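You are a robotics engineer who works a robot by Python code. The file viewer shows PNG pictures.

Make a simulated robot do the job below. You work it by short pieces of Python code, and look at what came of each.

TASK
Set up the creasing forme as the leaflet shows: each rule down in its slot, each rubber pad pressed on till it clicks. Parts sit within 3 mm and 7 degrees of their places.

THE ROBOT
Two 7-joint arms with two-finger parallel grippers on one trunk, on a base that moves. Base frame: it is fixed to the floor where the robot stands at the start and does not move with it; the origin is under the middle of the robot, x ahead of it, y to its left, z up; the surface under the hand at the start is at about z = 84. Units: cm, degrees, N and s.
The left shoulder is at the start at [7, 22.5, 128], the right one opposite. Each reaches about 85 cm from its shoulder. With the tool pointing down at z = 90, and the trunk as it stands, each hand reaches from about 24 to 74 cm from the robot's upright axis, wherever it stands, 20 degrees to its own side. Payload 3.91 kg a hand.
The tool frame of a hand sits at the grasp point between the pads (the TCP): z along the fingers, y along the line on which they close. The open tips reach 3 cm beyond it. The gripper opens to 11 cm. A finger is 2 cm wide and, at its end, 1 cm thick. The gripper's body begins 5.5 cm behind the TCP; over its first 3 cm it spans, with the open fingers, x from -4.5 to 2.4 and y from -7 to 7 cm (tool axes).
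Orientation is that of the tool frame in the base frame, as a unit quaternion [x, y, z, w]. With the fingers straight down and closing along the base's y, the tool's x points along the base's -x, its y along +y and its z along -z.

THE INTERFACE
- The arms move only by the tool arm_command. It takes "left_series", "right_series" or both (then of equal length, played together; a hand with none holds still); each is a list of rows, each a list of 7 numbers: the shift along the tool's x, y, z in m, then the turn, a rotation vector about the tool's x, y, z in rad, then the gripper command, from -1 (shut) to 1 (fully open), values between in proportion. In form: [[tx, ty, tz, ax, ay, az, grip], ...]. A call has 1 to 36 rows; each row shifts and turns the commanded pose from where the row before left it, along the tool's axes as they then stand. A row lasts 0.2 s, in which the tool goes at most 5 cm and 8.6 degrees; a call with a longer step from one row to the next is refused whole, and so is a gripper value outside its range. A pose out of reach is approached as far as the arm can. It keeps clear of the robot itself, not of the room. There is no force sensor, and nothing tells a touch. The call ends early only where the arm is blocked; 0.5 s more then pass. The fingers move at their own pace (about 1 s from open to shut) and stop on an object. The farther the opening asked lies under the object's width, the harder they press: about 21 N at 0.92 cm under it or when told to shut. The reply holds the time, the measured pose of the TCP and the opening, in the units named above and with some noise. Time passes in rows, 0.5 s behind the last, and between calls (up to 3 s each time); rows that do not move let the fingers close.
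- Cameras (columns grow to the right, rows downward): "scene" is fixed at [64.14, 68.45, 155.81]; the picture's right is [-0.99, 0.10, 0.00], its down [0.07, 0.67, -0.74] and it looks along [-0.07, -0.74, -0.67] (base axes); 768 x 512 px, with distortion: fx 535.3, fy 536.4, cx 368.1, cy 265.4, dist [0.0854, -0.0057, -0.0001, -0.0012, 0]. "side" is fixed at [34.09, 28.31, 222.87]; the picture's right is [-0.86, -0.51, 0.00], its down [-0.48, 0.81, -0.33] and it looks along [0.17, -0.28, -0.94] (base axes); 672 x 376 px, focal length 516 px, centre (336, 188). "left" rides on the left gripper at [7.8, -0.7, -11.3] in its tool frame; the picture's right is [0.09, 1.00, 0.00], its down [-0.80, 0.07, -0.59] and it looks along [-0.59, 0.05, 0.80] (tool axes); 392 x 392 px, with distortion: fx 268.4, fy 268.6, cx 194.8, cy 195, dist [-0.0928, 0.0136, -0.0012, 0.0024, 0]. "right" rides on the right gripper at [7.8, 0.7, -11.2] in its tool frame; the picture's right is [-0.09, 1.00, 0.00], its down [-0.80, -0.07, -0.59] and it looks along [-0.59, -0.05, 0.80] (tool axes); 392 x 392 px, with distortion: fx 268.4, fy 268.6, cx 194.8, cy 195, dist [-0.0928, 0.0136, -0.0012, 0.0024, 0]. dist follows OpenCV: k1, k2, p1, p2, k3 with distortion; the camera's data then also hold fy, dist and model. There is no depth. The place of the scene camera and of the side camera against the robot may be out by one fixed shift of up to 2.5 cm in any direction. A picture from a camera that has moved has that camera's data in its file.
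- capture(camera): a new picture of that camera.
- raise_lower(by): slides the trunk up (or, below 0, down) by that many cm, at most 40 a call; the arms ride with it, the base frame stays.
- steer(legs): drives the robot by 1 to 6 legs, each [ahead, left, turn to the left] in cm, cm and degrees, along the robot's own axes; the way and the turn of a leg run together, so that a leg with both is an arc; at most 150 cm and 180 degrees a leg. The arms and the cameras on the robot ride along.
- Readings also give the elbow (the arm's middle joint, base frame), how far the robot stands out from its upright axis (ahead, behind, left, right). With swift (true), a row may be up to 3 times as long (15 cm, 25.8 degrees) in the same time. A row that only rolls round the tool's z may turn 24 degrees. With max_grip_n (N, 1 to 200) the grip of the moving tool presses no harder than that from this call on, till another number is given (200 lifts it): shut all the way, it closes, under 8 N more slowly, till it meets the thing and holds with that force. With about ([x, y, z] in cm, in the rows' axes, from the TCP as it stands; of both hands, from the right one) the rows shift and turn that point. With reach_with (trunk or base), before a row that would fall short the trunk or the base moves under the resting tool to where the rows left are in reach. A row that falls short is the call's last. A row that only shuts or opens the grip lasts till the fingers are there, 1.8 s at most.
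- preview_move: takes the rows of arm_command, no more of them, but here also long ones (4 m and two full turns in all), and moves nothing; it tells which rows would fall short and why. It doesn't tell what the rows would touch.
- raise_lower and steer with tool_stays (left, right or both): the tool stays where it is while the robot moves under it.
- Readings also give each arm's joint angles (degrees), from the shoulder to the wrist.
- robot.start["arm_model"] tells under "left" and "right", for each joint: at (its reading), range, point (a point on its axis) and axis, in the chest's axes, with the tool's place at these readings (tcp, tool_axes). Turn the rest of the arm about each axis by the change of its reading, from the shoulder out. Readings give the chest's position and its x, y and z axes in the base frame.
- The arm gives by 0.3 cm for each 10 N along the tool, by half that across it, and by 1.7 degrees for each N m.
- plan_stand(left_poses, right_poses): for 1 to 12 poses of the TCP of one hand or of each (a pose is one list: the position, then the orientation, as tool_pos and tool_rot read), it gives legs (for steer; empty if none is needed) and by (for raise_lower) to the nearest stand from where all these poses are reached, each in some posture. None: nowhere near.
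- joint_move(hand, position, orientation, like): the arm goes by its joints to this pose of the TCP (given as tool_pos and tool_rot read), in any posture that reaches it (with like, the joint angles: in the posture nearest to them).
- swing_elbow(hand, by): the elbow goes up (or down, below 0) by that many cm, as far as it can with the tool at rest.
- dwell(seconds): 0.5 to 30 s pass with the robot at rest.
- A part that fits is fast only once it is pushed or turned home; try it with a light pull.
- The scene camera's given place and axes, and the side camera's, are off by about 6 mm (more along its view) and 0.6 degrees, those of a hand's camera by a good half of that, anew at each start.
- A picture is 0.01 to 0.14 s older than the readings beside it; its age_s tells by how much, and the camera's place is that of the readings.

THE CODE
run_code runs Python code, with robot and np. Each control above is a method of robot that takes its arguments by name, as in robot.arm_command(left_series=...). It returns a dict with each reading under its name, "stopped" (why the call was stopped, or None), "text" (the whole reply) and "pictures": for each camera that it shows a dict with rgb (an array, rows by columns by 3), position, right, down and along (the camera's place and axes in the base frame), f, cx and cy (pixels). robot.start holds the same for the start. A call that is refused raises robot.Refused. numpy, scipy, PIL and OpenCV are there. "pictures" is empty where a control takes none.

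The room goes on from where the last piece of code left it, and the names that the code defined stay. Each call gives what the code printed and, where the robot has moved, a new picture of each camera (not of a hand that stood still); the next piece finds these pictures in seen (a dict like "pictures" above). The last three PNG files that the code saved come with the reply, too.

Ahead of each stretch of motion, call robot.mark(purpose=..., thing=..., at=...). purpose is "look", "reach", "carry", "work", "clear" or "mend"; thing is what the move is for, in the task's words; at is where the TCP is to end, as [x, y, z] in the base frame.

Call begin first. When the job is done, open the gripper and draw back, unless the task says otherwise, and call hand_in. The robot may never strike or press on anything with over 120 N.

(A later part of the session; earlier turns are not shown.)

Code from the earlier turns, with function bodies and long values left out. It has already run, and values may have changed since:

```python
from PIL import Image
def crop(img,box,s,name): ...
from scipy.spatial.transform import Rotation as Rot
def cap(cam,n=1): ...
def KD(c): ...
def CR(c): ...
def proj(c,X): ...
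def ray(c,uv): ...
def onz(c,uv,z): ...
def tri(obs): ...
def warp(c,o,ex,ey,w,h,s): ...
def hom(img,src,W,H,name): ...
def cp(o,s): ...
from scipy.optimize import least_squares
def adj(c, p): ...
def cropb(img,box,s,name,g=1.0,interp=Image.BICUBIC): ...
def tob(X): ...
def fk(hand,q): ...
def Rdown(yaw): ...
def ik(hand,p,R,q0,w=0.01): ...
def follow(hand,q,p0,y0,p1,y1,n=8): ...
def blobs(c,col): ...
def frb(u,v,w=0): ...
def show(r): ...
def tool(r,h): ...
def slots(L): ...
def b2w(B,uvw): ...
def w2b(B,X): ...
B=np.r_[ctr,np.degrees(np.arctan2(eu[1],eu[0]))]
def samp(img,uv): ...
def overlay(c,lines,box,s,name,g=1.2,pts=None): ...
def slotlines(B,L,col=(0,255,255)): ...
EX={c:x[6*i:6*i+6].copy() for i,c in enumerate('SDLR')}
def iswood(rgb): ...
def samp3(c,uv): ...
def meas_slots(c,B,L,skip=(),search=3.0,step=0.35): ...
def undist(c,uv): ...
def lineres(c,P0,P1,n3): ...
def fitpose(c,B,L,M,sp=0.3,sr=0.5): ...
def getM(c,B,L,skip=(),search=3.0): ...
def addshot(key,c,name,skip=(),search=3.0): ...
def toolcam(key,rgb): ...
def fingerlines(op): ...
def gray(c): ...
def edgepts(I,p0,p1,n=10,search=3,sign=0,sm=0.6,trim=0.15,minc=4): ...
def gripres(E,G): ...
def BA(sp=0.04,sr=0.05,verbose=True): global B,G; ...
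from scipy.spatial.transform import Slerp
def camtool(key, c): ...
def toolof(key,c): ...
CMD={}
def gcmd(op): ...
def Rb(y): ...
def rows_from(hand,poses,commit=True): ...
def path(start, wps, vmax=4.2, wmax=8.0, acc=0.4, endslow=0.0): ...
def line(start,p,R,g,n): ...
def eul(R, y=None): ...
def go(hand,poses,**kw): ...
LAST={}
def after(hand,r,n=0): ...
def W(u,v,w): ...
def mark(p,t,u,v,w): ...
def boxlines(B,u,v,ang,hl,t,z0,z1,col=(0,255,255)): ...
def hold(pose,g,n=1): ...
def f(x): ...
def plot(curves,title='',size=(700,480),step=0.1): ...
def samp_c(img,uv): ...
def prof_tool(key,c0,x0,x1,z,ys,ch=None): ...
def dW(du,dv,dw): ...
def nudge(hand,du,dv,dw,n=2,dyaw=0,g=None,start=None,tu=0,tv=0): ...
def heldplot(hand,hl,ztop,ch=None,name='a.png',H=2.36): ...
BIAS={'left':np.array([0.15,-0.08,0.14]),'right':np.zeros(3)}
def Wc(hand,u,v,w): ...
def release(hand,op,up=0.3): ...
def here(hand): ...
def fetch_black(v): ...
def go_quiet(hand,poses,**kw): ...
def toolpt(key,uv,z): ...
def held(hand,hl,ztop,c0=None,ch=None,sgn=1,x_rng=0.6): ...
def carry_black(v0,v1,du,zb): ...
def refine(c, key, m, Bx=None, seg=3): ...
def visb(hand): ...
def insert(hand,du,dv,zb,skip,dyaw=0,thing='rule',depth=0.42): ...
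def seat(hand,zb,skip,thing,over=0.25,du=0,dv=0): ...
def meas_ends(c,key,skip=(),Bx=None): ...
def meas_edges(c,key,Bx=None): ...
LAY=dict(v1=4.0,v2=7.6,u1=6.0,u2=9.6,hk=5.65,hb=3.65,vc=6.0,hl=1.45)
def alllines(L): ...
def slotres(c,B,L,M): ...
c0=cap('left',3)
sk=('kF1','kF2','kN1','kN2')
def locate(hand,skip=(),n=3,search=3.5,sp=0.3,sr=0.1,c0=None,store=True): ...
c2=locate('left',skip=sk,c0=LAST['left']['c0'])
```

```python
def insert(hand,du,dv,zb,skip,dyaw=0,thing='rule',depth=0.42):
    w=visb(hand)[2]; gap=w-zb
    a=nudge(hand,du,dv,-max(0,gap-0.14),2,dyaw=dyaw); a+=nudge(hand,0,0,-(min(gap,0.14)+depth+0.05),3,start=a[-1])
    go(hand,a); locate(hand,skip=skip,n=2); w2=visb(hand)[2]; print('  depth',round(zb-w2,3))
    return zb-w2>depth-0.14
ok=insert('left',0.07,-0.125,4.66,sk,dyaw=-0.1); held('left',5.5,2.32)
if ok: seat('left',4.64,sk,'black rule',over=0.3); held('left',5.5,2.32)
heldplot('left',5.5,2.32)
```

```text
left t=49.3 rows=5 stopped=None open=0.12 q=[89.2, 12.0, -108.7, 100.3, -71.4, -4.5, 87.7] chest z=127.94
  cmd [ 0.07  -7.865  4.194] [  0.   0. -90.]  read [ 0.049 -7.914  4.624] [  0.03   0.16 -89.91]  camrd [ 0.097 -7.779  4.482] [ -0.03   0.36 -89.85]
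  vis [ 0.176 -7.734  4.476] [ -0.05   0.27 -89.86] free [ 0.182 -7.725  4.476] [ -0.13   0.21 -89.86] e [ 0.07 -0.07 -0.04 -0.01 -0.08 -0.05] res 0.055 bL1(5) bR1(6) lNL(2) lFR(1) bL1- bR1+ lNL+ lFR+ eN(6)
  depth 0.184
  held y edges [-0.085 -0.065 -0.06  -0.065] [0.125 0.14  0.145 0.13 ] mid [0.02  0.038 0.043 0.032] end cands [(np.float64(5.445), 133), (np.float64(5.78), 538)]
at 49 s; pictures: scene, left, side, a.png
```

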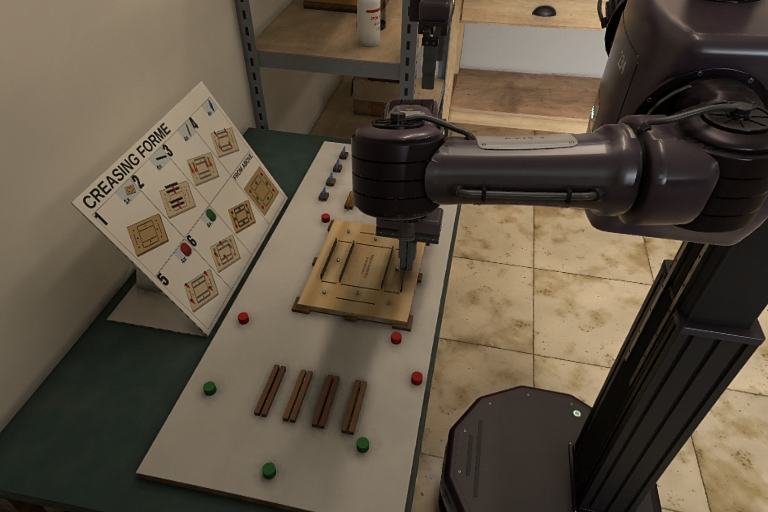

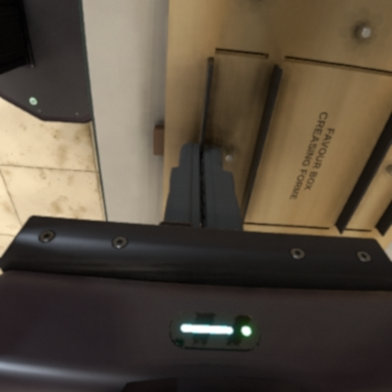

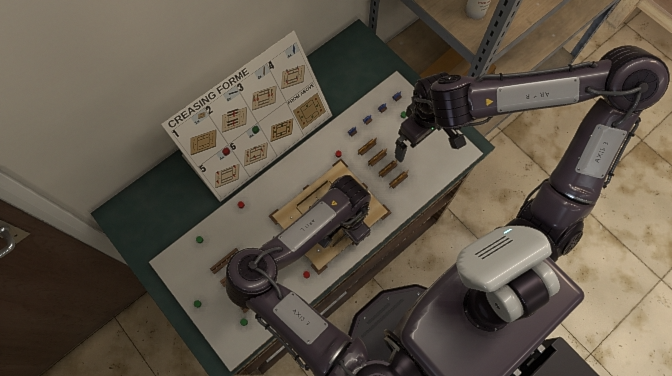

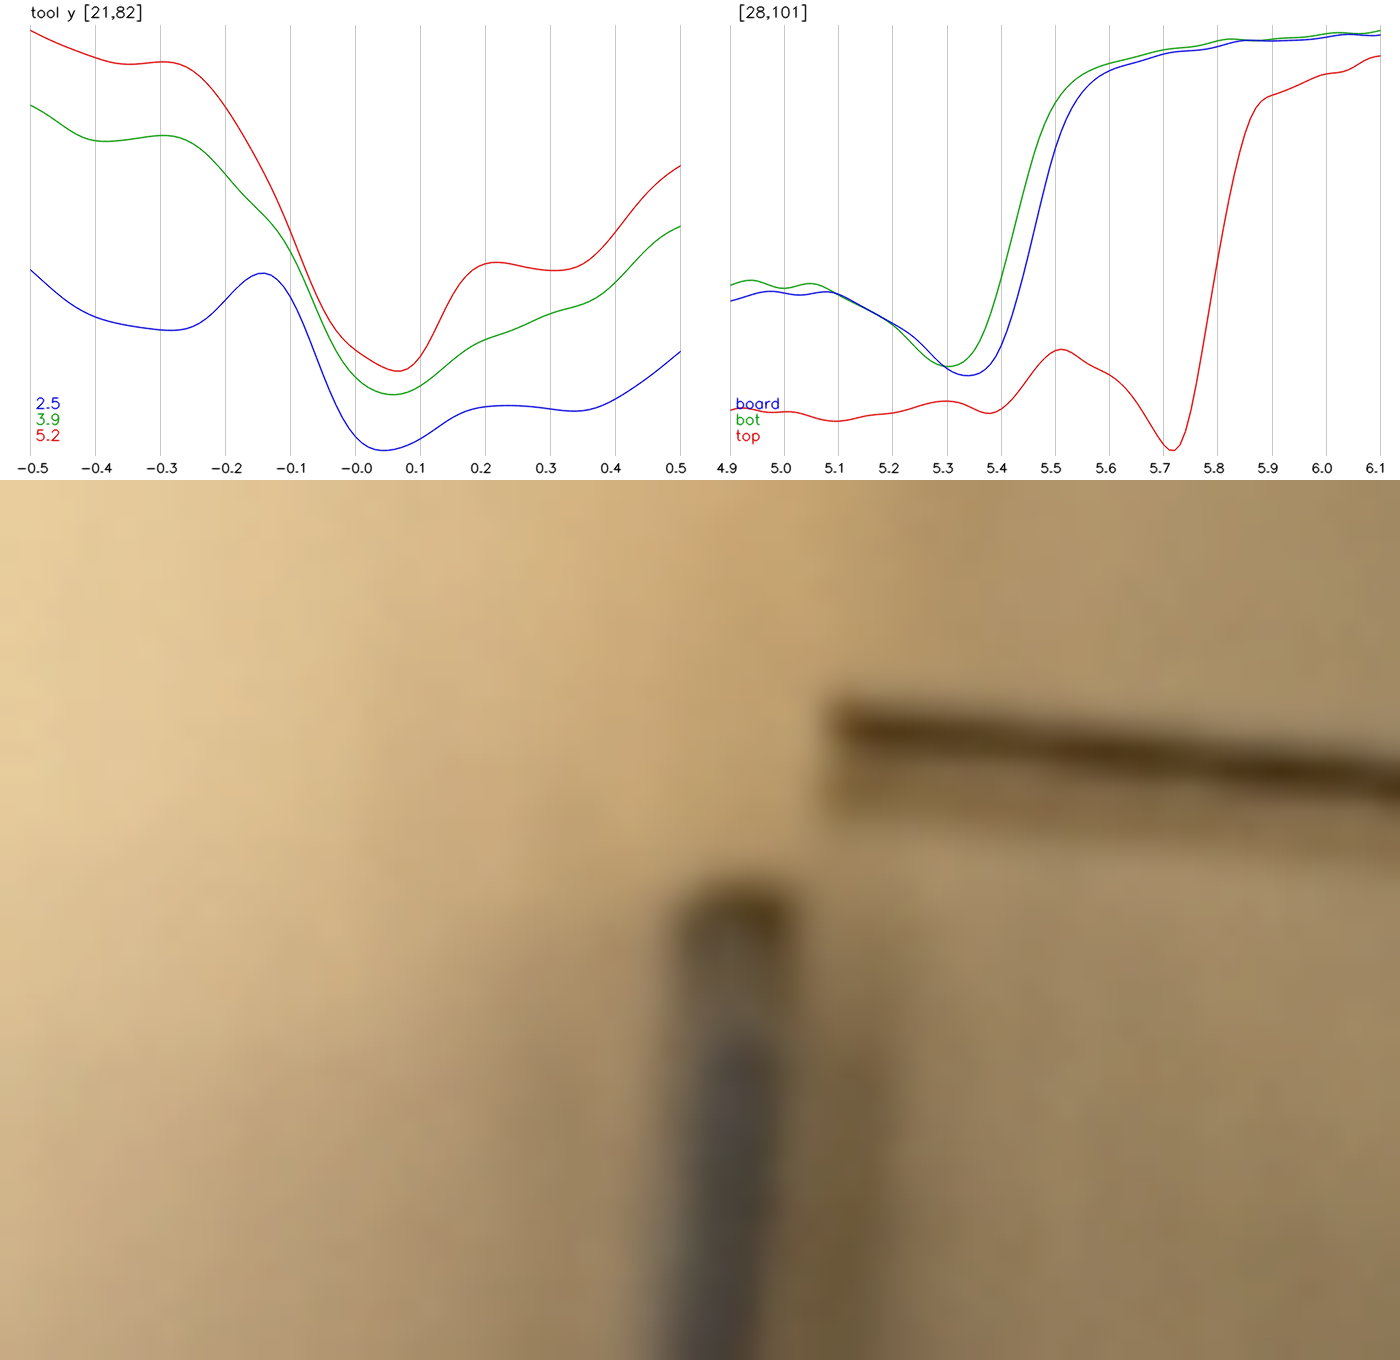

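```python
mark('carry','black rule',0.15,-7.63,3.3)
a=nudge('left',-0.01,0.02,0.18,1); a+=nudge('left',0,0.075,0,2,start=a[-1]); a+=nudge('left',0,0,-0.35,2,start=a[-1])
r=go('left',a); c2=locate('left',skip=sk,n=2); held('left',5.5,2.15)
if visb('left')[2]<4.25: seat('left',4.48,sk,'black rule',over=0.25); held('left',5.5,2.15)
```

```text
left t=50.6 rows=5 stopped=None open=0.12 q=[88.9, 11.9, -109.0, 100.0, -71.2, -4.8, 87.5] chest z=127.92
  cmd [ 0.06  -7.77   4.024] [  0.   0. -90.]  read [-0.007 -7.768  4.014] [  0.09   0.07 -89.91]  camrd [ 0.108 -7.865  4.239] [  0.13   0.24 -89.88]
  vis [ 0.189 -7.678  4.158] [  0.06   0.26 -89.9 ] free [ 0.285 -7.602  4.29 ] [ -1.23  -0.73 -90.03] e [ 0.19 -0.12  0.03 -0.07  0.    0.03] res 0.166 bL1(5) lNL(2) bL1- bR1+ lNL+ lFR+ eN(5)
  held y edges [-0.075 -0.07  -0.07  -0.065] [0.11  0.11  0.115 0.13 ] mid [0.017 0.02  0.022 0.032] end cands [(np.float64(5.485), 156), (np.float64(5.765), 353)]
left t=51.5 rows=3 stopped=None open=0.12 q=[87.9, 11.5, -109.5, 98.7, -70.6, -5.4, 86.7] chest z=128.09
  cmd [ 0.06  -7.77   2.896] [  0.   0. -90.]  read [-0.061 -7.835  3.324] [  0.12   0.23 -89.91]  camrd [-0.048 -7.68   3.562] [  0.11   0.27 -89.81]
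  vis [ 0.141 -7.674  3.313] [  0.12   0.32 -89.96] free [ 0.102 -7.673  3.245] [  0.85   0.24 -90.  ] e [ 0.03 -0.3   0.09  0.01 -0.05  0.15] res 0.063 bL1(4) lNL(2) bL1- lNL- lNL+ eN(6)
  seated depth 1.167
  held y edges [-0.125 -0.125 -0.09  -0.075] [0.115 0.115 0.115 0.115] mid [-0.005 -0.005  0.012  0.02 ] end cands [(np.float64(5.685), 523)]
at 52 s; pictures: scene, left, side
```

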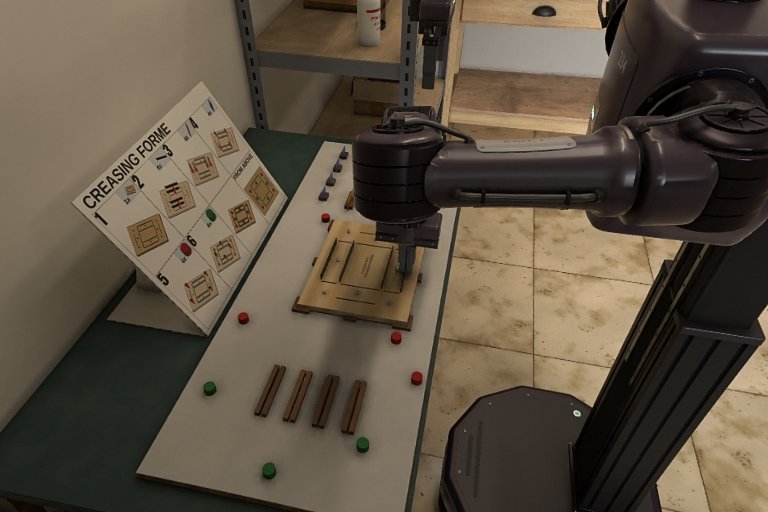

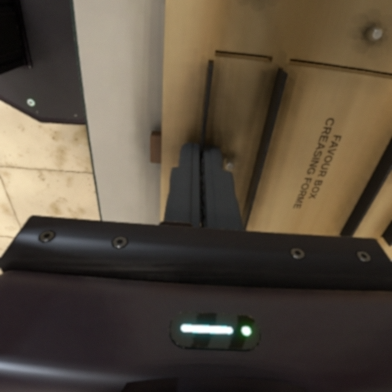

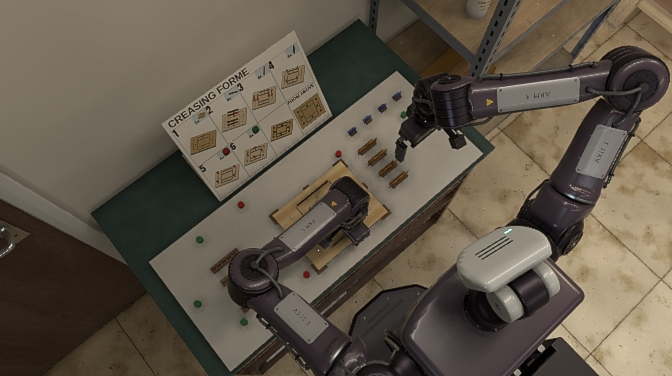

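```python
h='left'; u0,v0,w0=here(h); R_=Rb(-90)
mark('clear','black rule',28,-13.4,13)
a=release(h,0.8); a+=line(a[-1],Wc(h,u0,v0,4.2),R_,gcmd(0.8),1)
b=path(a[-1],[(Wc(h,u0+0.2,v0,5.6),R_,gcmd(0.8)),(Wc(h,u0+6,v0-1.2,9),R_,gcmd(3.2)),(Wc(h,28,-13.4,13),R_,gcmd(3.2))],vmax=4.2,acc=0.45)
r=go(h,a+b)
pR,RR=tool(r,'right'); print(pR,CMD['right'][0])
tgt=(W(-21.5,8.5,6),Rb(90),gcmd(1.5))
ps=path(CMD['right'],[tgt]); print(len(ps)); print(robot.preview_move(right_series=rows_from('right',ps,False))['text'])
for y in(0,180):
    ps2=path(tgt,[(W(9.6,0,5),Rb(y),-1)]); print(y,len(ps+ps2),robot.preview_move(right_series=rows_from('right',ps+ps2,False))['text'])
q0=np.array(r['right_joint angles']); Rc=np.array(r['chest axes']).T; pc=np.array(r['chest position'])
qt,e=ik('right',Rc.T@(W(-21.5,8.5,12)-pc),Rc.T@Rb(90),np.array([106,30,-130,78,-55,20,58.])); print(qt.round(1),e)
for s in np.linspace(0,1,9):
    p,R,J=fk('right',q0*(1-s)+qt*s); print(round(s,2),w2b(B,pc+Rc@p).round(0),w2b(B,pc+Rc@J[3]).round(0),R[:,2].round(2))
```

```text
left t=55.2 rows=13 stopped=None open=3.26 q=[116.2, 72.7, -123.4, 134.0, -78.9, -0.5, 59.0] chest z=127.88
  cmd [ 27.85 -13.51  12.87] [  0.   0. -90.]  read [ 27.949 -13.653  12.804] [  0.16  -0.03 -89.91]  camrd [ 28.028 -13.553  13.041] [  0.11   0.17 -89.97]
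[ 45.12 -24.64 119.62] [ 45.2278063  -24.71615777 119.59576691]
13
right hand would fall short: row 11, 12, 13 (row 11: joint 1, 2 at its end (1 is at the shoulder); short by 2.9 cm and 8.0 degrees; another posture of the arm reaches the last pose; with reach_with the robot looks for a place from which the rows are in reach)
0 26 right hand would fall short: row 11, 12, 13, 14, 15, 16, 17, 18, 19, 20, 21, 22, 23, 24, 25 (row 11: joint 1, 2 at its end (1 is at the shoulder); short by 2.9 cm and 8.0 degrees; another posture of the arm reaches the last pose; with reach_with the robot looks for a place from which the rows are in reach)
180 26 right hand would fall short: row 11, 12, 13, 14, 15, 16, 17, 18, 19, 20, 21, 22, 23, 24, 25, 26 (row 11: joint 1, 2 at its end (1 is at the shoulder); short by 2.9 cm and 8.0 degrees; another posture of the arm reaches the last pose; with reach_with the robot looks for a place from which the rows are in reach)
[ 111.6   28.9 -132.    83.1  -61.1   22.3   53. ] 0.00156376220369836
0.0 [-20.  -8.  33.] [-40. -31.  63.] [ 0.01  0.   -1.  ]
0.12 [-30.  -5.  35.] [-46. -37.  59.] [ 0.14  0.18 -0.97]
0.25 [-36.  -5.  32.] [-50. -41.  53.] [ 0.24  0.36 -0.9 ]
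0.38 [-37.  -3.  26.] [-52. -40.  45.] [ 0.27  0.54 -0.8 ]
0.5 [-32.  -1.  20.] [-52. -36.  39.] [ 0.2   0.67 -0.71]
0.62 [-24.   1.  15.] [-50. -29.  37.] [ 0.06  0.72 -0.7 ]
0.75 [-17.   2.  12.] [-46. -22.  38.] [-0.08  0.62 -0.78]
0.88 [-16.   3.  10.] [-41. -17.  43.] [-0.12  0.38 -0.92]
1.0 [-21.   8.  12.] [-35. -14.  50.] [ 0.  0. -1.]
at 55 s; pictures: scene, left, side
```

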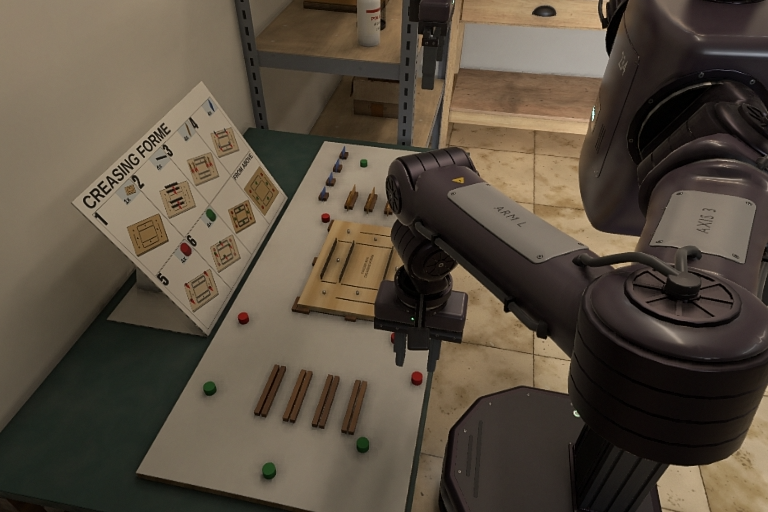

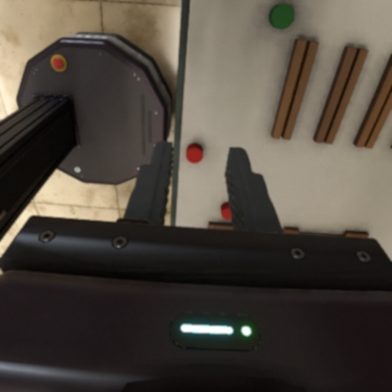

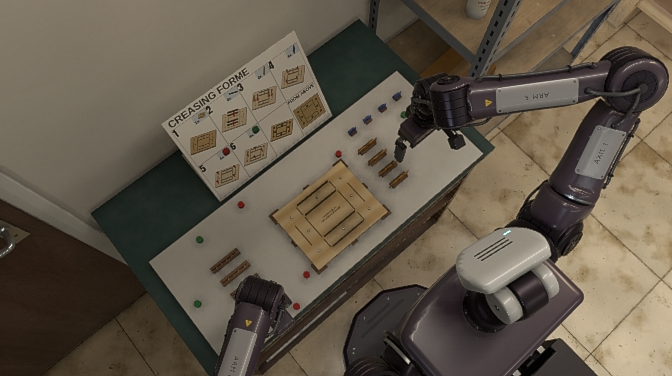

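```python
qt,e=ik('right',Rc.T@(W(-21.5,-5,14)-pc),Rc.T@Rb(90),np.array([115,45,-128,112,-62,10,60.])); print(qt.round(1),e)
lo=99
for s in np.linspace(0,1,11):
    p,R,J=fk('right',q0*(1-s)+qt*s); ext=[w2b(B,pc+Rc@(p+R@np.array(o))) for o in[(0,7,3),(0,-7,3),(11,0,-11)]]
    print(round(s,2),w2b(B,pc+Rc@p).round(0),w2b(B,pc+Rc@J[3]).round(0),R[:,2].round(2),np.min(ext,0).round(0),np.max(ext,0).round(0))
```

```text
[ 119.3   47.5 -127.9  117.4  -67.6   10.4   65.5] 0.0023462925425192793
0.0 [-20.  -8.  33.] [-40. -31.  63.] [ 0.01  0.   -1.  ] [-27. -19.  30.] [-13.  -8.  44.]
0.1 [-28.  -7.  34.] [-44. -36.  61.] [ 0.11  0.07 -0.99] [-35. -19.  31.] [-21.  -6.  44.]
0.2 [-33.  -7.  33.] [-48. -40.  57.] [ 0.18  0.18 -0.97] [-40. -20.  29.] [-26.  -6.  42.]
0.3 [-35.  -8.  30.] [-50. -42.  52.] [ 0.22  0.3  -0.93] [-41. -21.  25.] [-28.  -7.  38.]
0.4 [-34.  -7.  26.] [-52. -42.  47.] [ 0.23  0.42 -0.88] [-39. -21.  21.] [-27.  -6.  33.]
0.5 [-30.  -7.  23.] [-52. -40.  43.] [ 0.19  0.51 -0.84] [-37. -19.  17.] [-23.  -4.  29.]
0.6 [-25.  -6.  20.] [-52. -35.  40.] [ 0.11  0.56 -0.82] [-35. -17.  15.] [-18.  -2.  25.]
0.7 [-20.  -6.  18.] [-51. -31.  40.] [ 0.03  0.54 -0.84] [-32. -14.  13.] [-14.  -1.  23.]
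0.8 [-17.  -6.  16.] [-49. -26.  41.] [-0.04  0.44 -0.9 ] [-31. -13.  12.] [-13.  -0.  22.]
0.9 [-17.  -6.  14.] [-46. -22.  45.] [-0.05  0.25 -0.97] [-31. -13.  11.] [-15.   0.  23.]
1.0 [-21.  -5.  14.] [-43. -21.  51.] [ 0.  0. -1.] [-32. -12.  11.] [-21.   2.  25.]
at 55 s; pictures: none, as the robot has not moved
```

```python
mark('reach','brass rule',-21.5,-5,3.15)
r=robot.joint_move(hand='right',position=[float(a) for a in W(-21.5,-5,14)],orientation=[float(a) for a in Rot.from_matrix(Rb(90)).as_quat()],like=[float(a) for a in qt])
CMD['right']=[W(-21.5,-5,14),Rb(90),1.0]
after('right',r)
FULL=('kF1','kF2','kN1','kN2')
c=adj(LAST['right']['c'],EX['R'])
overlay(c,sum([boxlines(B,-21.5,v,0,3.6,0.15,-1.5,0.86) for v in(8.5,4,-0.5,-5)],[])+slotlines(B,LAY),(0,0,392,250),3.6,'a.png')
```

```text
right t=61.0 rows=0 stopped=None open=10.99 q=[116.9, 49.0, -124.2, 118.2, -70.4, 8.9, 65.5] chest z=127.94
  cmd [-21.5  -5.   14. ] [ 0.  0. 90.]  read [-21.497  -4.898  13.894] [-0.35 -0.11 90.09]  camrd [-21.448  -4.828  13.821] [-0.16 -0.05 90.03]
at 61 s; pictures: scene, right, side, a.png
```

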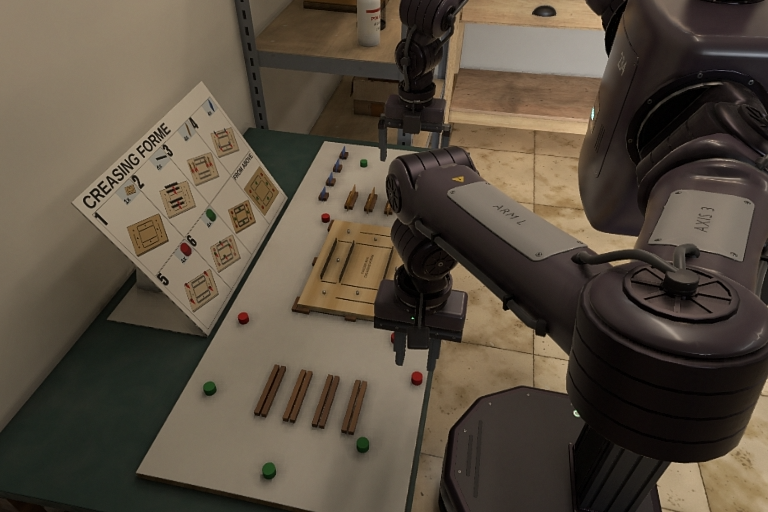

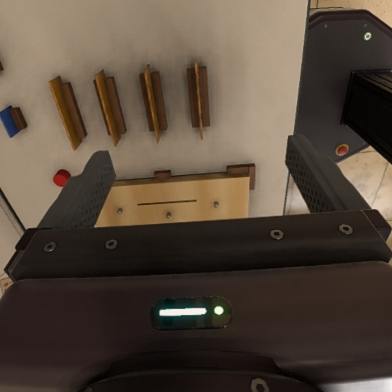

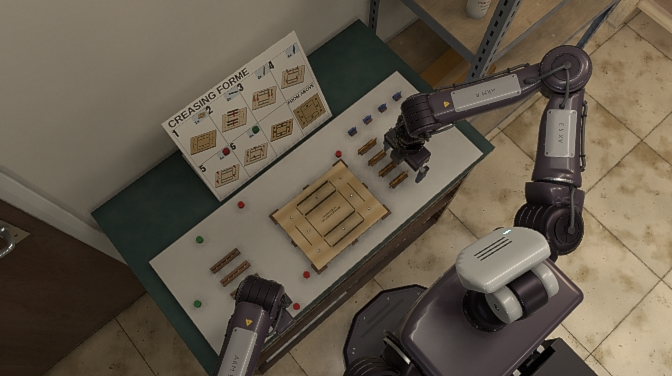

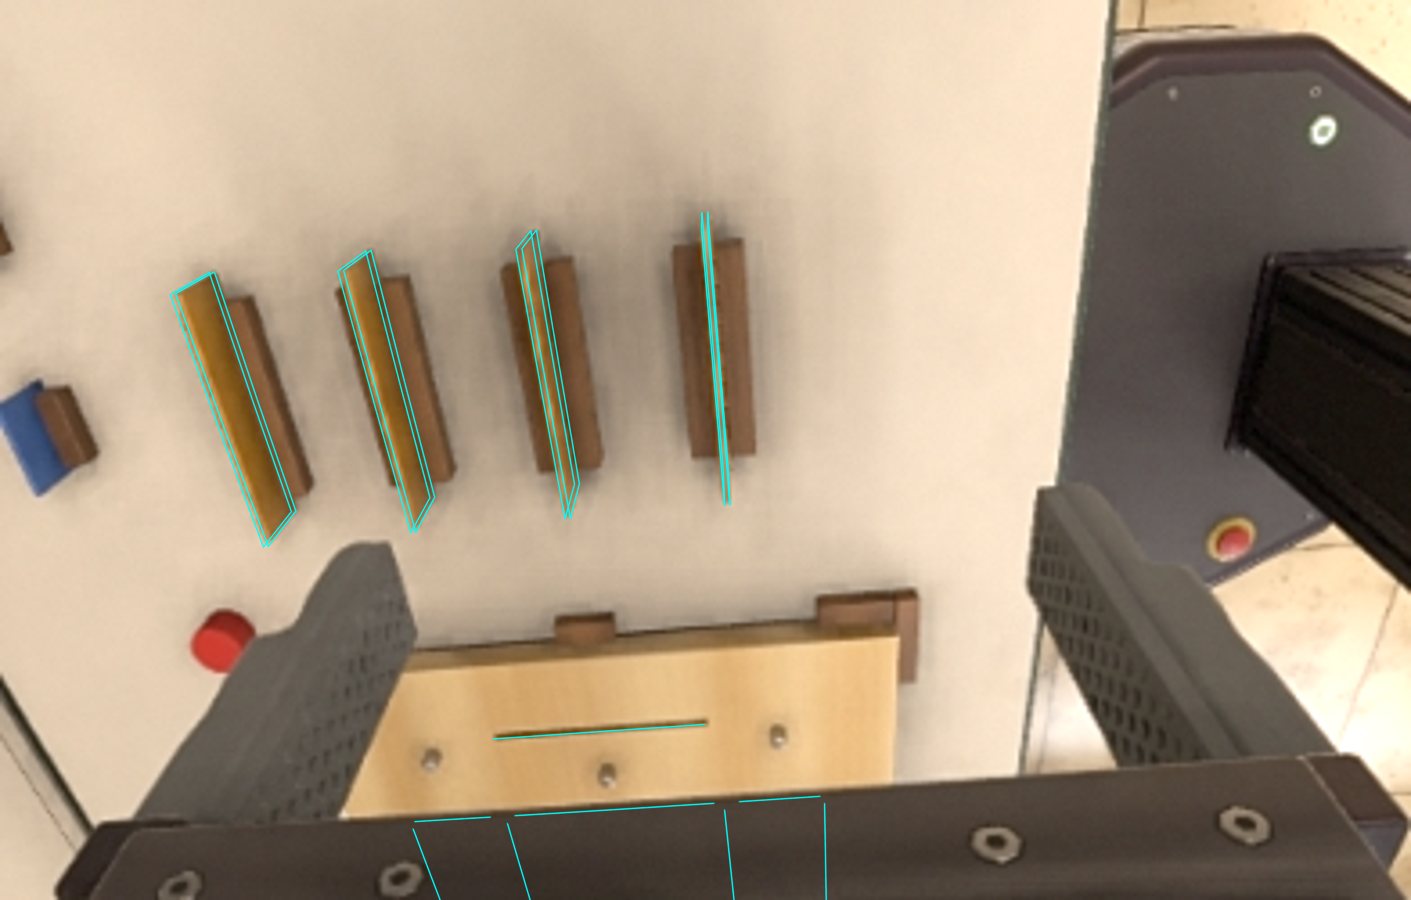

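```python
Rh1=cap('right',3); c=adj(Rh1,EX['R'])
a=overlay(c,[],(40,52,215,92),8,None,1.2); b=overlay(c,[],(40,122,215,162),8,None,1.2)
Image.fromarray(np.vstack([a,b])).save('a.png')
c2=locate('right',skip=FULL,c0=Rh1)
```

```text
vis [-21.279  -4.715  13.712] [-0.16 -0.04 90.04] free [-21.276  -4.717  13.691] [-0.13  0.   90.06] e [-0.1   0.08  0.19 -0.   -0.   -0.01] res 0.02 bR2(6) bR2- bR2+
at 61 s; pictures: a.png
```

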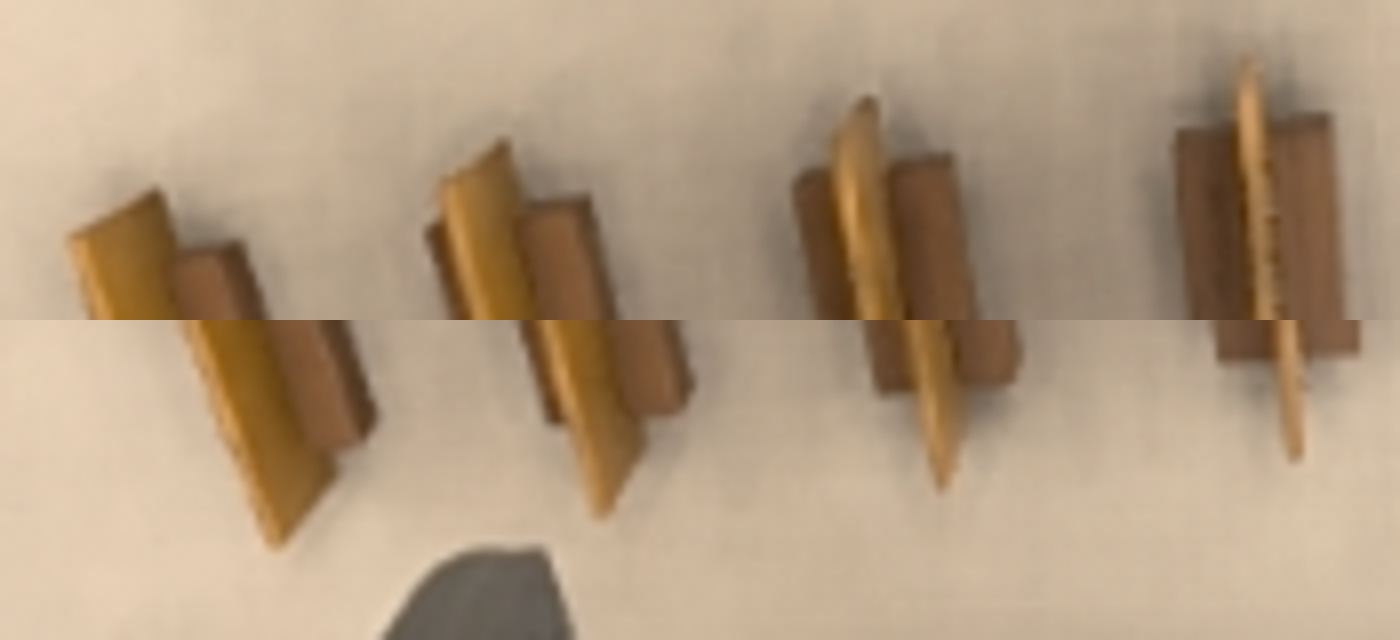

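```python
g1=cp((40,52),8); g2=cp((40,122-40),8)
ob=[(8.43,-1,0,g1(160,186)),(8.5,-1,1,g1(72,235)),(8.5,1,1,g2(275,553)),(8.43,1,0,g2(339,470)),
    (3.93,-1,0,g1(507,137)),(4,-1,1,g1(443,182)),(4,1,1,g2(601,522)),(3.93,1,0,g2(648,442)),
    (-.5,-1,0,g1(869,94)),(-.5,1,1,g2(941,493)),(-5,-1,0,g1(1249,55)),(-5,1,1,g2(1296,465))]
M=LAST['right']['M']
def f(x):
    cc=adj(c,x[:6]); X=b2w(B,[[x[6]+s*x[8],v+x[7],-1.5+t*2.36] for v,s,t,_ in ob]); return np.r_[(proj(cc,X)-np.array([o[3] for o in ob])).ravel()/0.3,slotres(cc,B,LAY,M)/0.12,x[:3]/0.2,x[3:6]/0.12,(x[6]+21.5)/0.1,x[7]/0.1,(x[8]-3.6)/0.05]
so=least_squares(f,np.r_[np.zeros(6),-21.5,0,3.6]); print(so.x.round(3),(so.fun[:24]*0.3).round(1))
p,R=camtool('R',adj(c,so.x[:6])); print(w2b(B,p).round(3),eul(R).round(2))
```

```text
[ -0.072   0.078  -0.003   0.017  -0.01   -0.11  -21.474   0.066   3.58 ] [ 0.1 -0.1 -0.4 -0.1 -0.3 -0.   0.   0.5  0.2  0.1 -0.2  0.1 -0.1 -0.  -0.   0.2  0.1  0.1  0.3 -0.2  0.1 -0.   0.2 -0.4]
[-21.398  -4.747  13.868] [-0.18  0.03 90.12]
at 61 s; pictures: none, as the robot has not moved
```

```python
h='right'; BIAS[h]=np.array([0.05,0.13,-0.08]); R_=Rb(90-0.08)
b=path(CMD[h],[(Wc(h,-21.5,-5,5.0),R_,gcmd(1.5))],vmax=1.8,acc=0.5)
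b+=line(b[-1],Wc(h,-21.5,-5,3.8),R_,gcmd(1.5),2); b+=line(b[-1],Wc(h,-21.5,-5,3.15),R_,gcmd(1.5),2)
r=go(h,b+hold(b[-1],gcmd(1.5))+hold(b[-1],-1))
Rg1=cap('right',3); c=adj(Rg1,EX['R'])
overlay(c,sum([boxlines(B,-21.5,v,0,3.6,0.15,-1.5,0.86) for v in(8.5,4,-0.5)],[]),(0,40,260,240),5.4,'a.png',1.3)
tc=toolcam('R',Rg1['rgb'])
a=overlay(tc,[(np.array([(3.6,0,4.67),(3.6,0,2.31),(1,0,2.31)]),(0,255,255))],(170,75,225,160),12,None,1.5); b=overlay(tc,[],(170,75,225,160),12,None,1.5)
Image.fromarray(np.hstack([a,b])).save('b.png')
```

```text
right t=64.0 rows=12 stopped=None open=0.13 q=[97.3, 47.7, -122.8, 110.2, -62.4, -4.6, 60.0] chest z=127.91
  cmd [-21.55  -5.13   3.23] [ 0.    0.   89.92]  read [-21.539  -5.085   3.284] [ 0.16 -0.03 90.09]  camrd [-21.461  -5.145   3.042] [ 0.13  0.04 90.04]
at 64 s; pictures: scene, right, side, a.png, b.png
```

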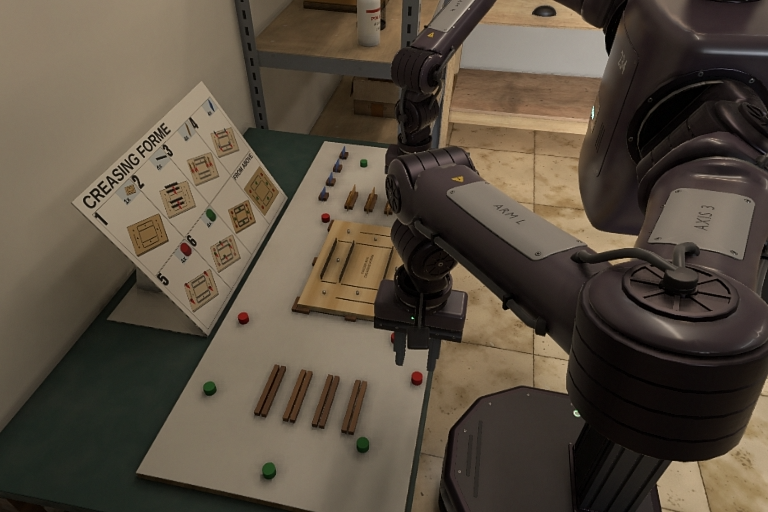

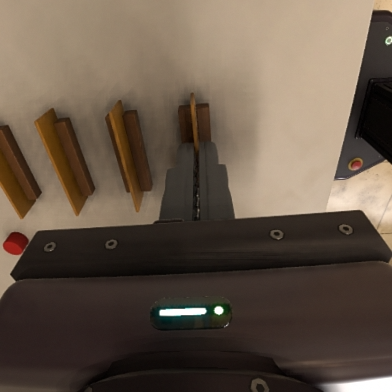

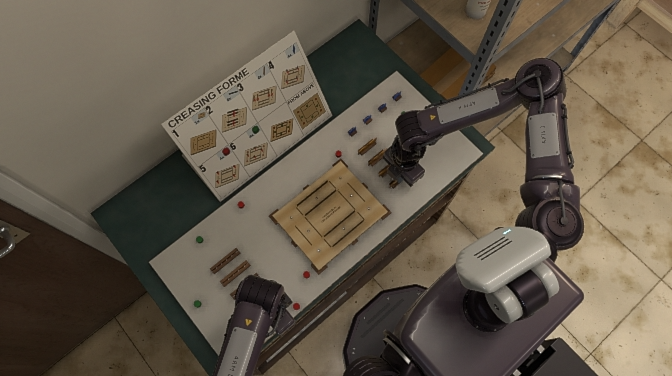

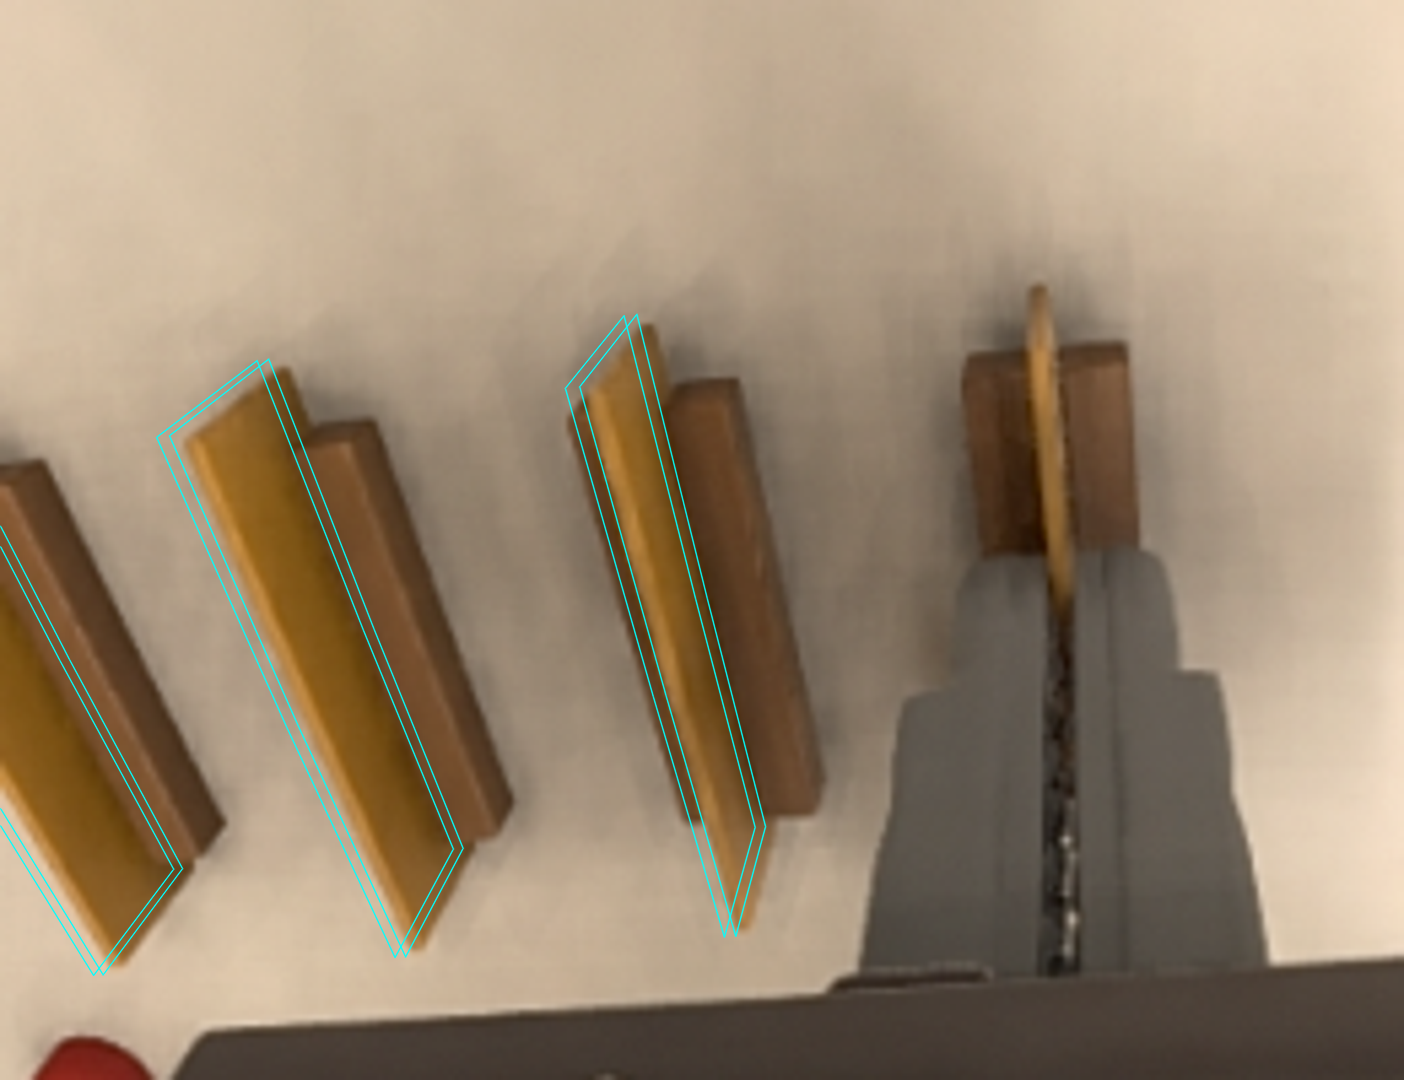

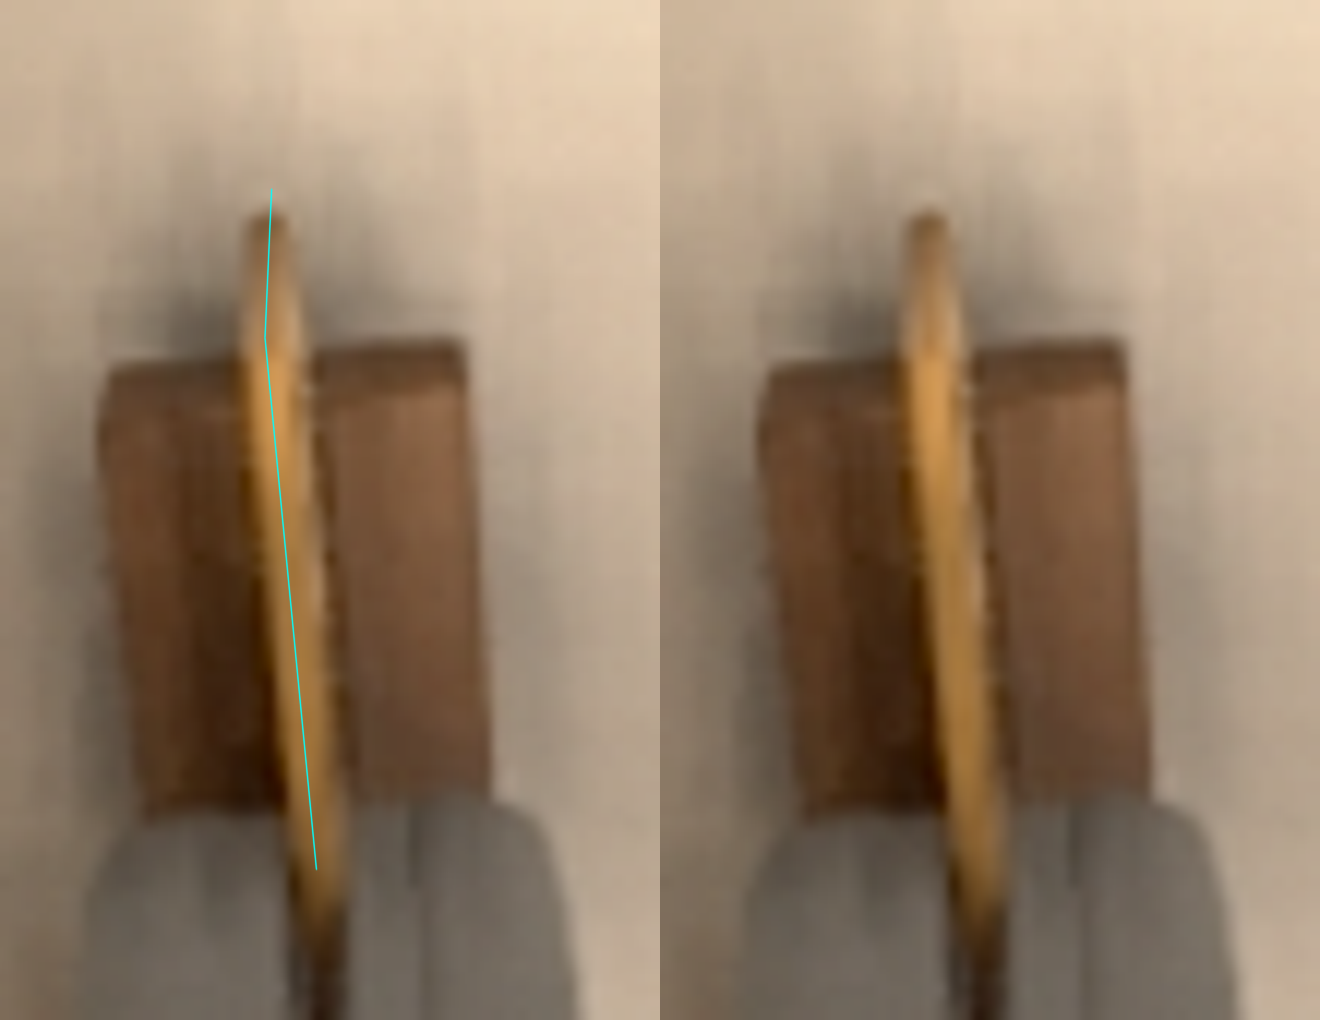

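```python
g1=cp((0,40),5.4)
ob=[(-.57,-1,0,g1(654,322)),(-.5,-1,1,g1(592,396)),(-.5,1,1,g1(742,932)),(-.57,1,0,g1(776,822)),(3.93,-1,0,g1(289,365)),(4,-1,1,g1(191,441)),(4,1,1,g1(417,952)),(3.93,1,0,g1(476,843)),(8.5,1,1,g1(116,968)),(8.43,1,0,g1(198,860))]
def f(x):
    cc=adj(c,x[:6]); X=b2w(B,[[-21.5+s*x[7],v,-1.5+t*x[6]] for v,s,t,_ in ob]); return np.r_[(proj(cc,X)-np.array([o[3] for o in ob])).ravel()/0.3,x[:3]/0.3,x[3:6]/0.12,(x[6]-2.36)/0.1,(x[7]-3.6)/0.02]
so=least_squares(f,np.r_[np.zeros(6),2.36,3.6]); print(so.x.round(3),(so.fun[:20]*0.3).round(1))
p,R=camtool('R',adj(c,so.x[:6])); print(w2b(B,p).round(3),eul(R).round(2)); zb=w2b(B,p)[2]+1.5
def toolplots(key,c0,hl,zb,name='a.png',y0=0.0,H=2.36,extra=None,zoom=(35,22,20)):
    tc=toolcam(key,c0['rgb']); ys=np.linspace(-.5,.5,101); xs=np.linspace(hl-.6,hl+.6,121); F=c0['f32']
    cs=[(ys,prof_tool(key,c0,x0-.3,x0,zb-H,ys,[1,0,0]),f'R top x={x0:.1f}') for x0 in np.linspace(hl-.2,1.35,3)]
    cs.append((ys,prof_tool(key,c0,hl-.22,hl-.1,zb-.05,ys,[1,0,0]),'R at bottom end'))
    p1=plot(cs,'tool y')
    cs=[(xs,samp_c(F[...,k],proj(tc,np.c_[xs,0*xs+y0,0*xs+z])),f'{nm} {"RGB"[k]}') for nm,z in(('top',zb-H),('bot',zb)) for k in(0,2)]
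    if extra is not None: cs.append((xs,samp_c(F[...,0],proj(tc,np.c_[xs,0*xs+y0,0*xs+extra])),'board R'))
    p2=plot(cs,'tool x')
    q=proj(tc,[hl,0,zb-1.2])[0].astype(int); z=overlay(tc,[],(q[0]-zoom[0],q[1]-zoom[1],q[0]+zoom[0],q[1]+zoom[1]),zoom[2],None,1.2)
    Image.fromarray(np.vstack([np.hstack([p1,p2]),z])).save(name)
toolplots('R',Rg1,3.6,zb)
```

```text
[-0.107  0.02  -0.314 -0.054  0.045 -0.117  2.378  3.577] [-0.1 -0.   0.1 -0.1 -0.1 -0.2 -0.1  0.   0.3 -0.1 -0.3  0.1 -0.2 -0.2  0.1  0.   0.1  0.1  0.1  0.5]
[-21.631  -5.065   3.313] [ 0.18  0.08 90.16]
at 64 s; pictures: a.png
```

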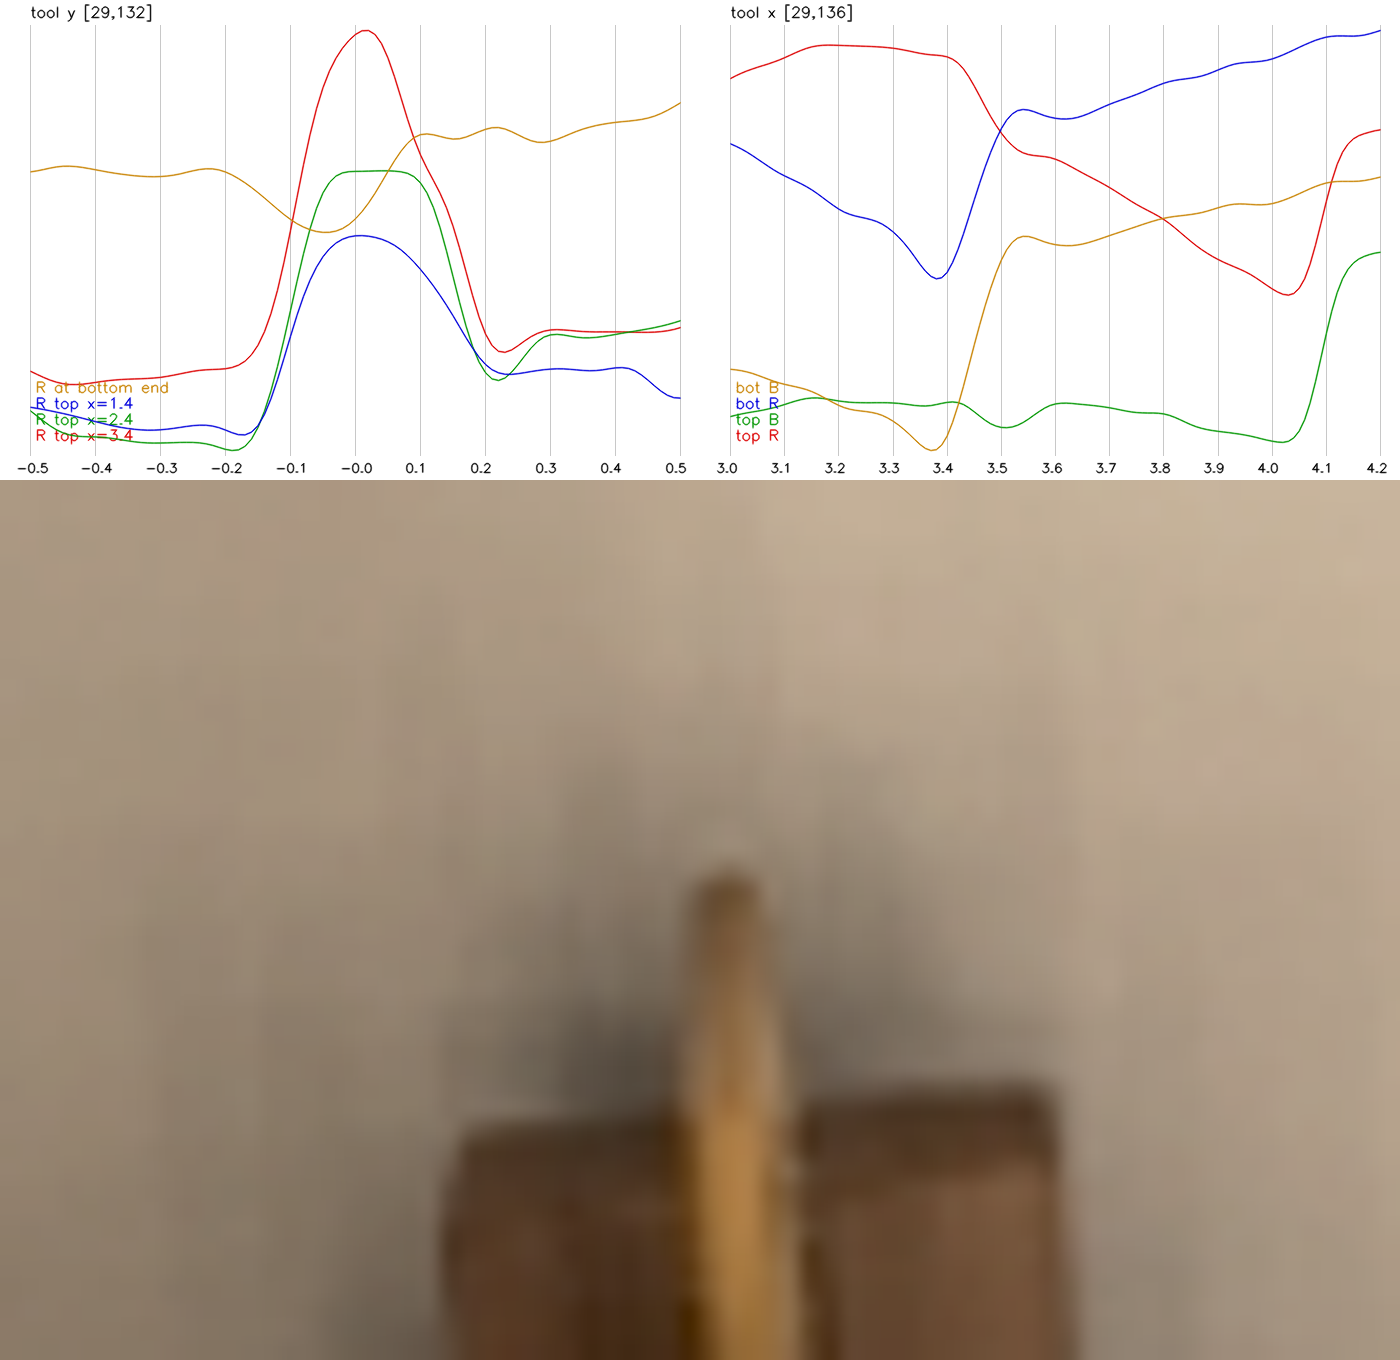

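```python
def carry_path(h,u1,v1,y1,zb,gap=0.3,top=8.0):
    u0,v0,w0=here(h); R0=CMD[h][1]; R1_=Rb(y1); sl=Slerp([0,1],Rot.from_matrix(np.array([R0,R1_]))); Ri=lambda t:sl(t).as_matrix()
    L=np.hypot(u1-u0,v1-v0); t1=min(0.25,3.5/L); t2=1-min(0.25,3.0/L); P=lambda t,w:Wc(h,u0+(u1-u0)*t,v0+(v1-v0)*t,w)
    ps=path(CMD[h],[(P(0,w0+1.8),R0,-1),(P(t1,top),Ri(t1),-1),(P(t2,top),Ri(t2+0.04),-1),(P(1,zb+1.7),R1_,-1)],vmax=3.6,acc=0.33)
    ps+=line(ps[-1],P(1,zb+0.7),R1_,-1,2); ps+=line(ps[-1],P(1,zb+gap),R1_,-1,2)
    return ps+hold(ps[-1],-1)
h='right'; BIAS[h]=np.array([-0.03,0.08,0.05])
ps=carry_path(h,9.575,0.14,180-0.1,4.81); pv=robot.preview_move(right_series=rows_from(h,ps,False))['text']; print(len(ps),pv)
if 'every row' in pv:
    mark('carry','brass rule',9.575,0.14,3.6); r=go(h,ps)
    sk=FULL+('bL2',); c2=locate(h,skip=sk)
    overlay(c2,slotlines(B,LAY),(0,0,392,250),3.6,'b.png',1.2,pts=np.vstack([v[:,:2] for v in LAST[h]['m'].values()]))
    toolplots('R',LAST[h]['c0'],3.6,4.81,extra=visb(h)[2])
```

```text
20 every row is in reach
right t=68.5 rows=20 stopped=None open=0.12 q=[98.3, -12.2, -122.3, 70.4, -59.8, 18.5, -4.7] chest z=127.87
  cmd [9.605 0.06  5.06 ] [  0.    0.  179.9]  read [9.689 0.2   5.064] [ -0.15  -0.21 180.  ]  camrd [9.875 0.111 5.096] [ -0.02  -0.16 179.9 ]
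  vis [9.796 0.404 5.078] [ -0.02  -0.14 179.93] free [9.804 0.376 5.09 ] [  -0.05    0.15 -179.98] e [ 0.05 -0.24 -0.17  0.02  0.02 -0.02] res 0.133 bL1(3) lNL(1) bL1- bL1+ lFL- lFL+ lNL+
at 69 s; pictures: scene, right, side, b.png, a.png
```

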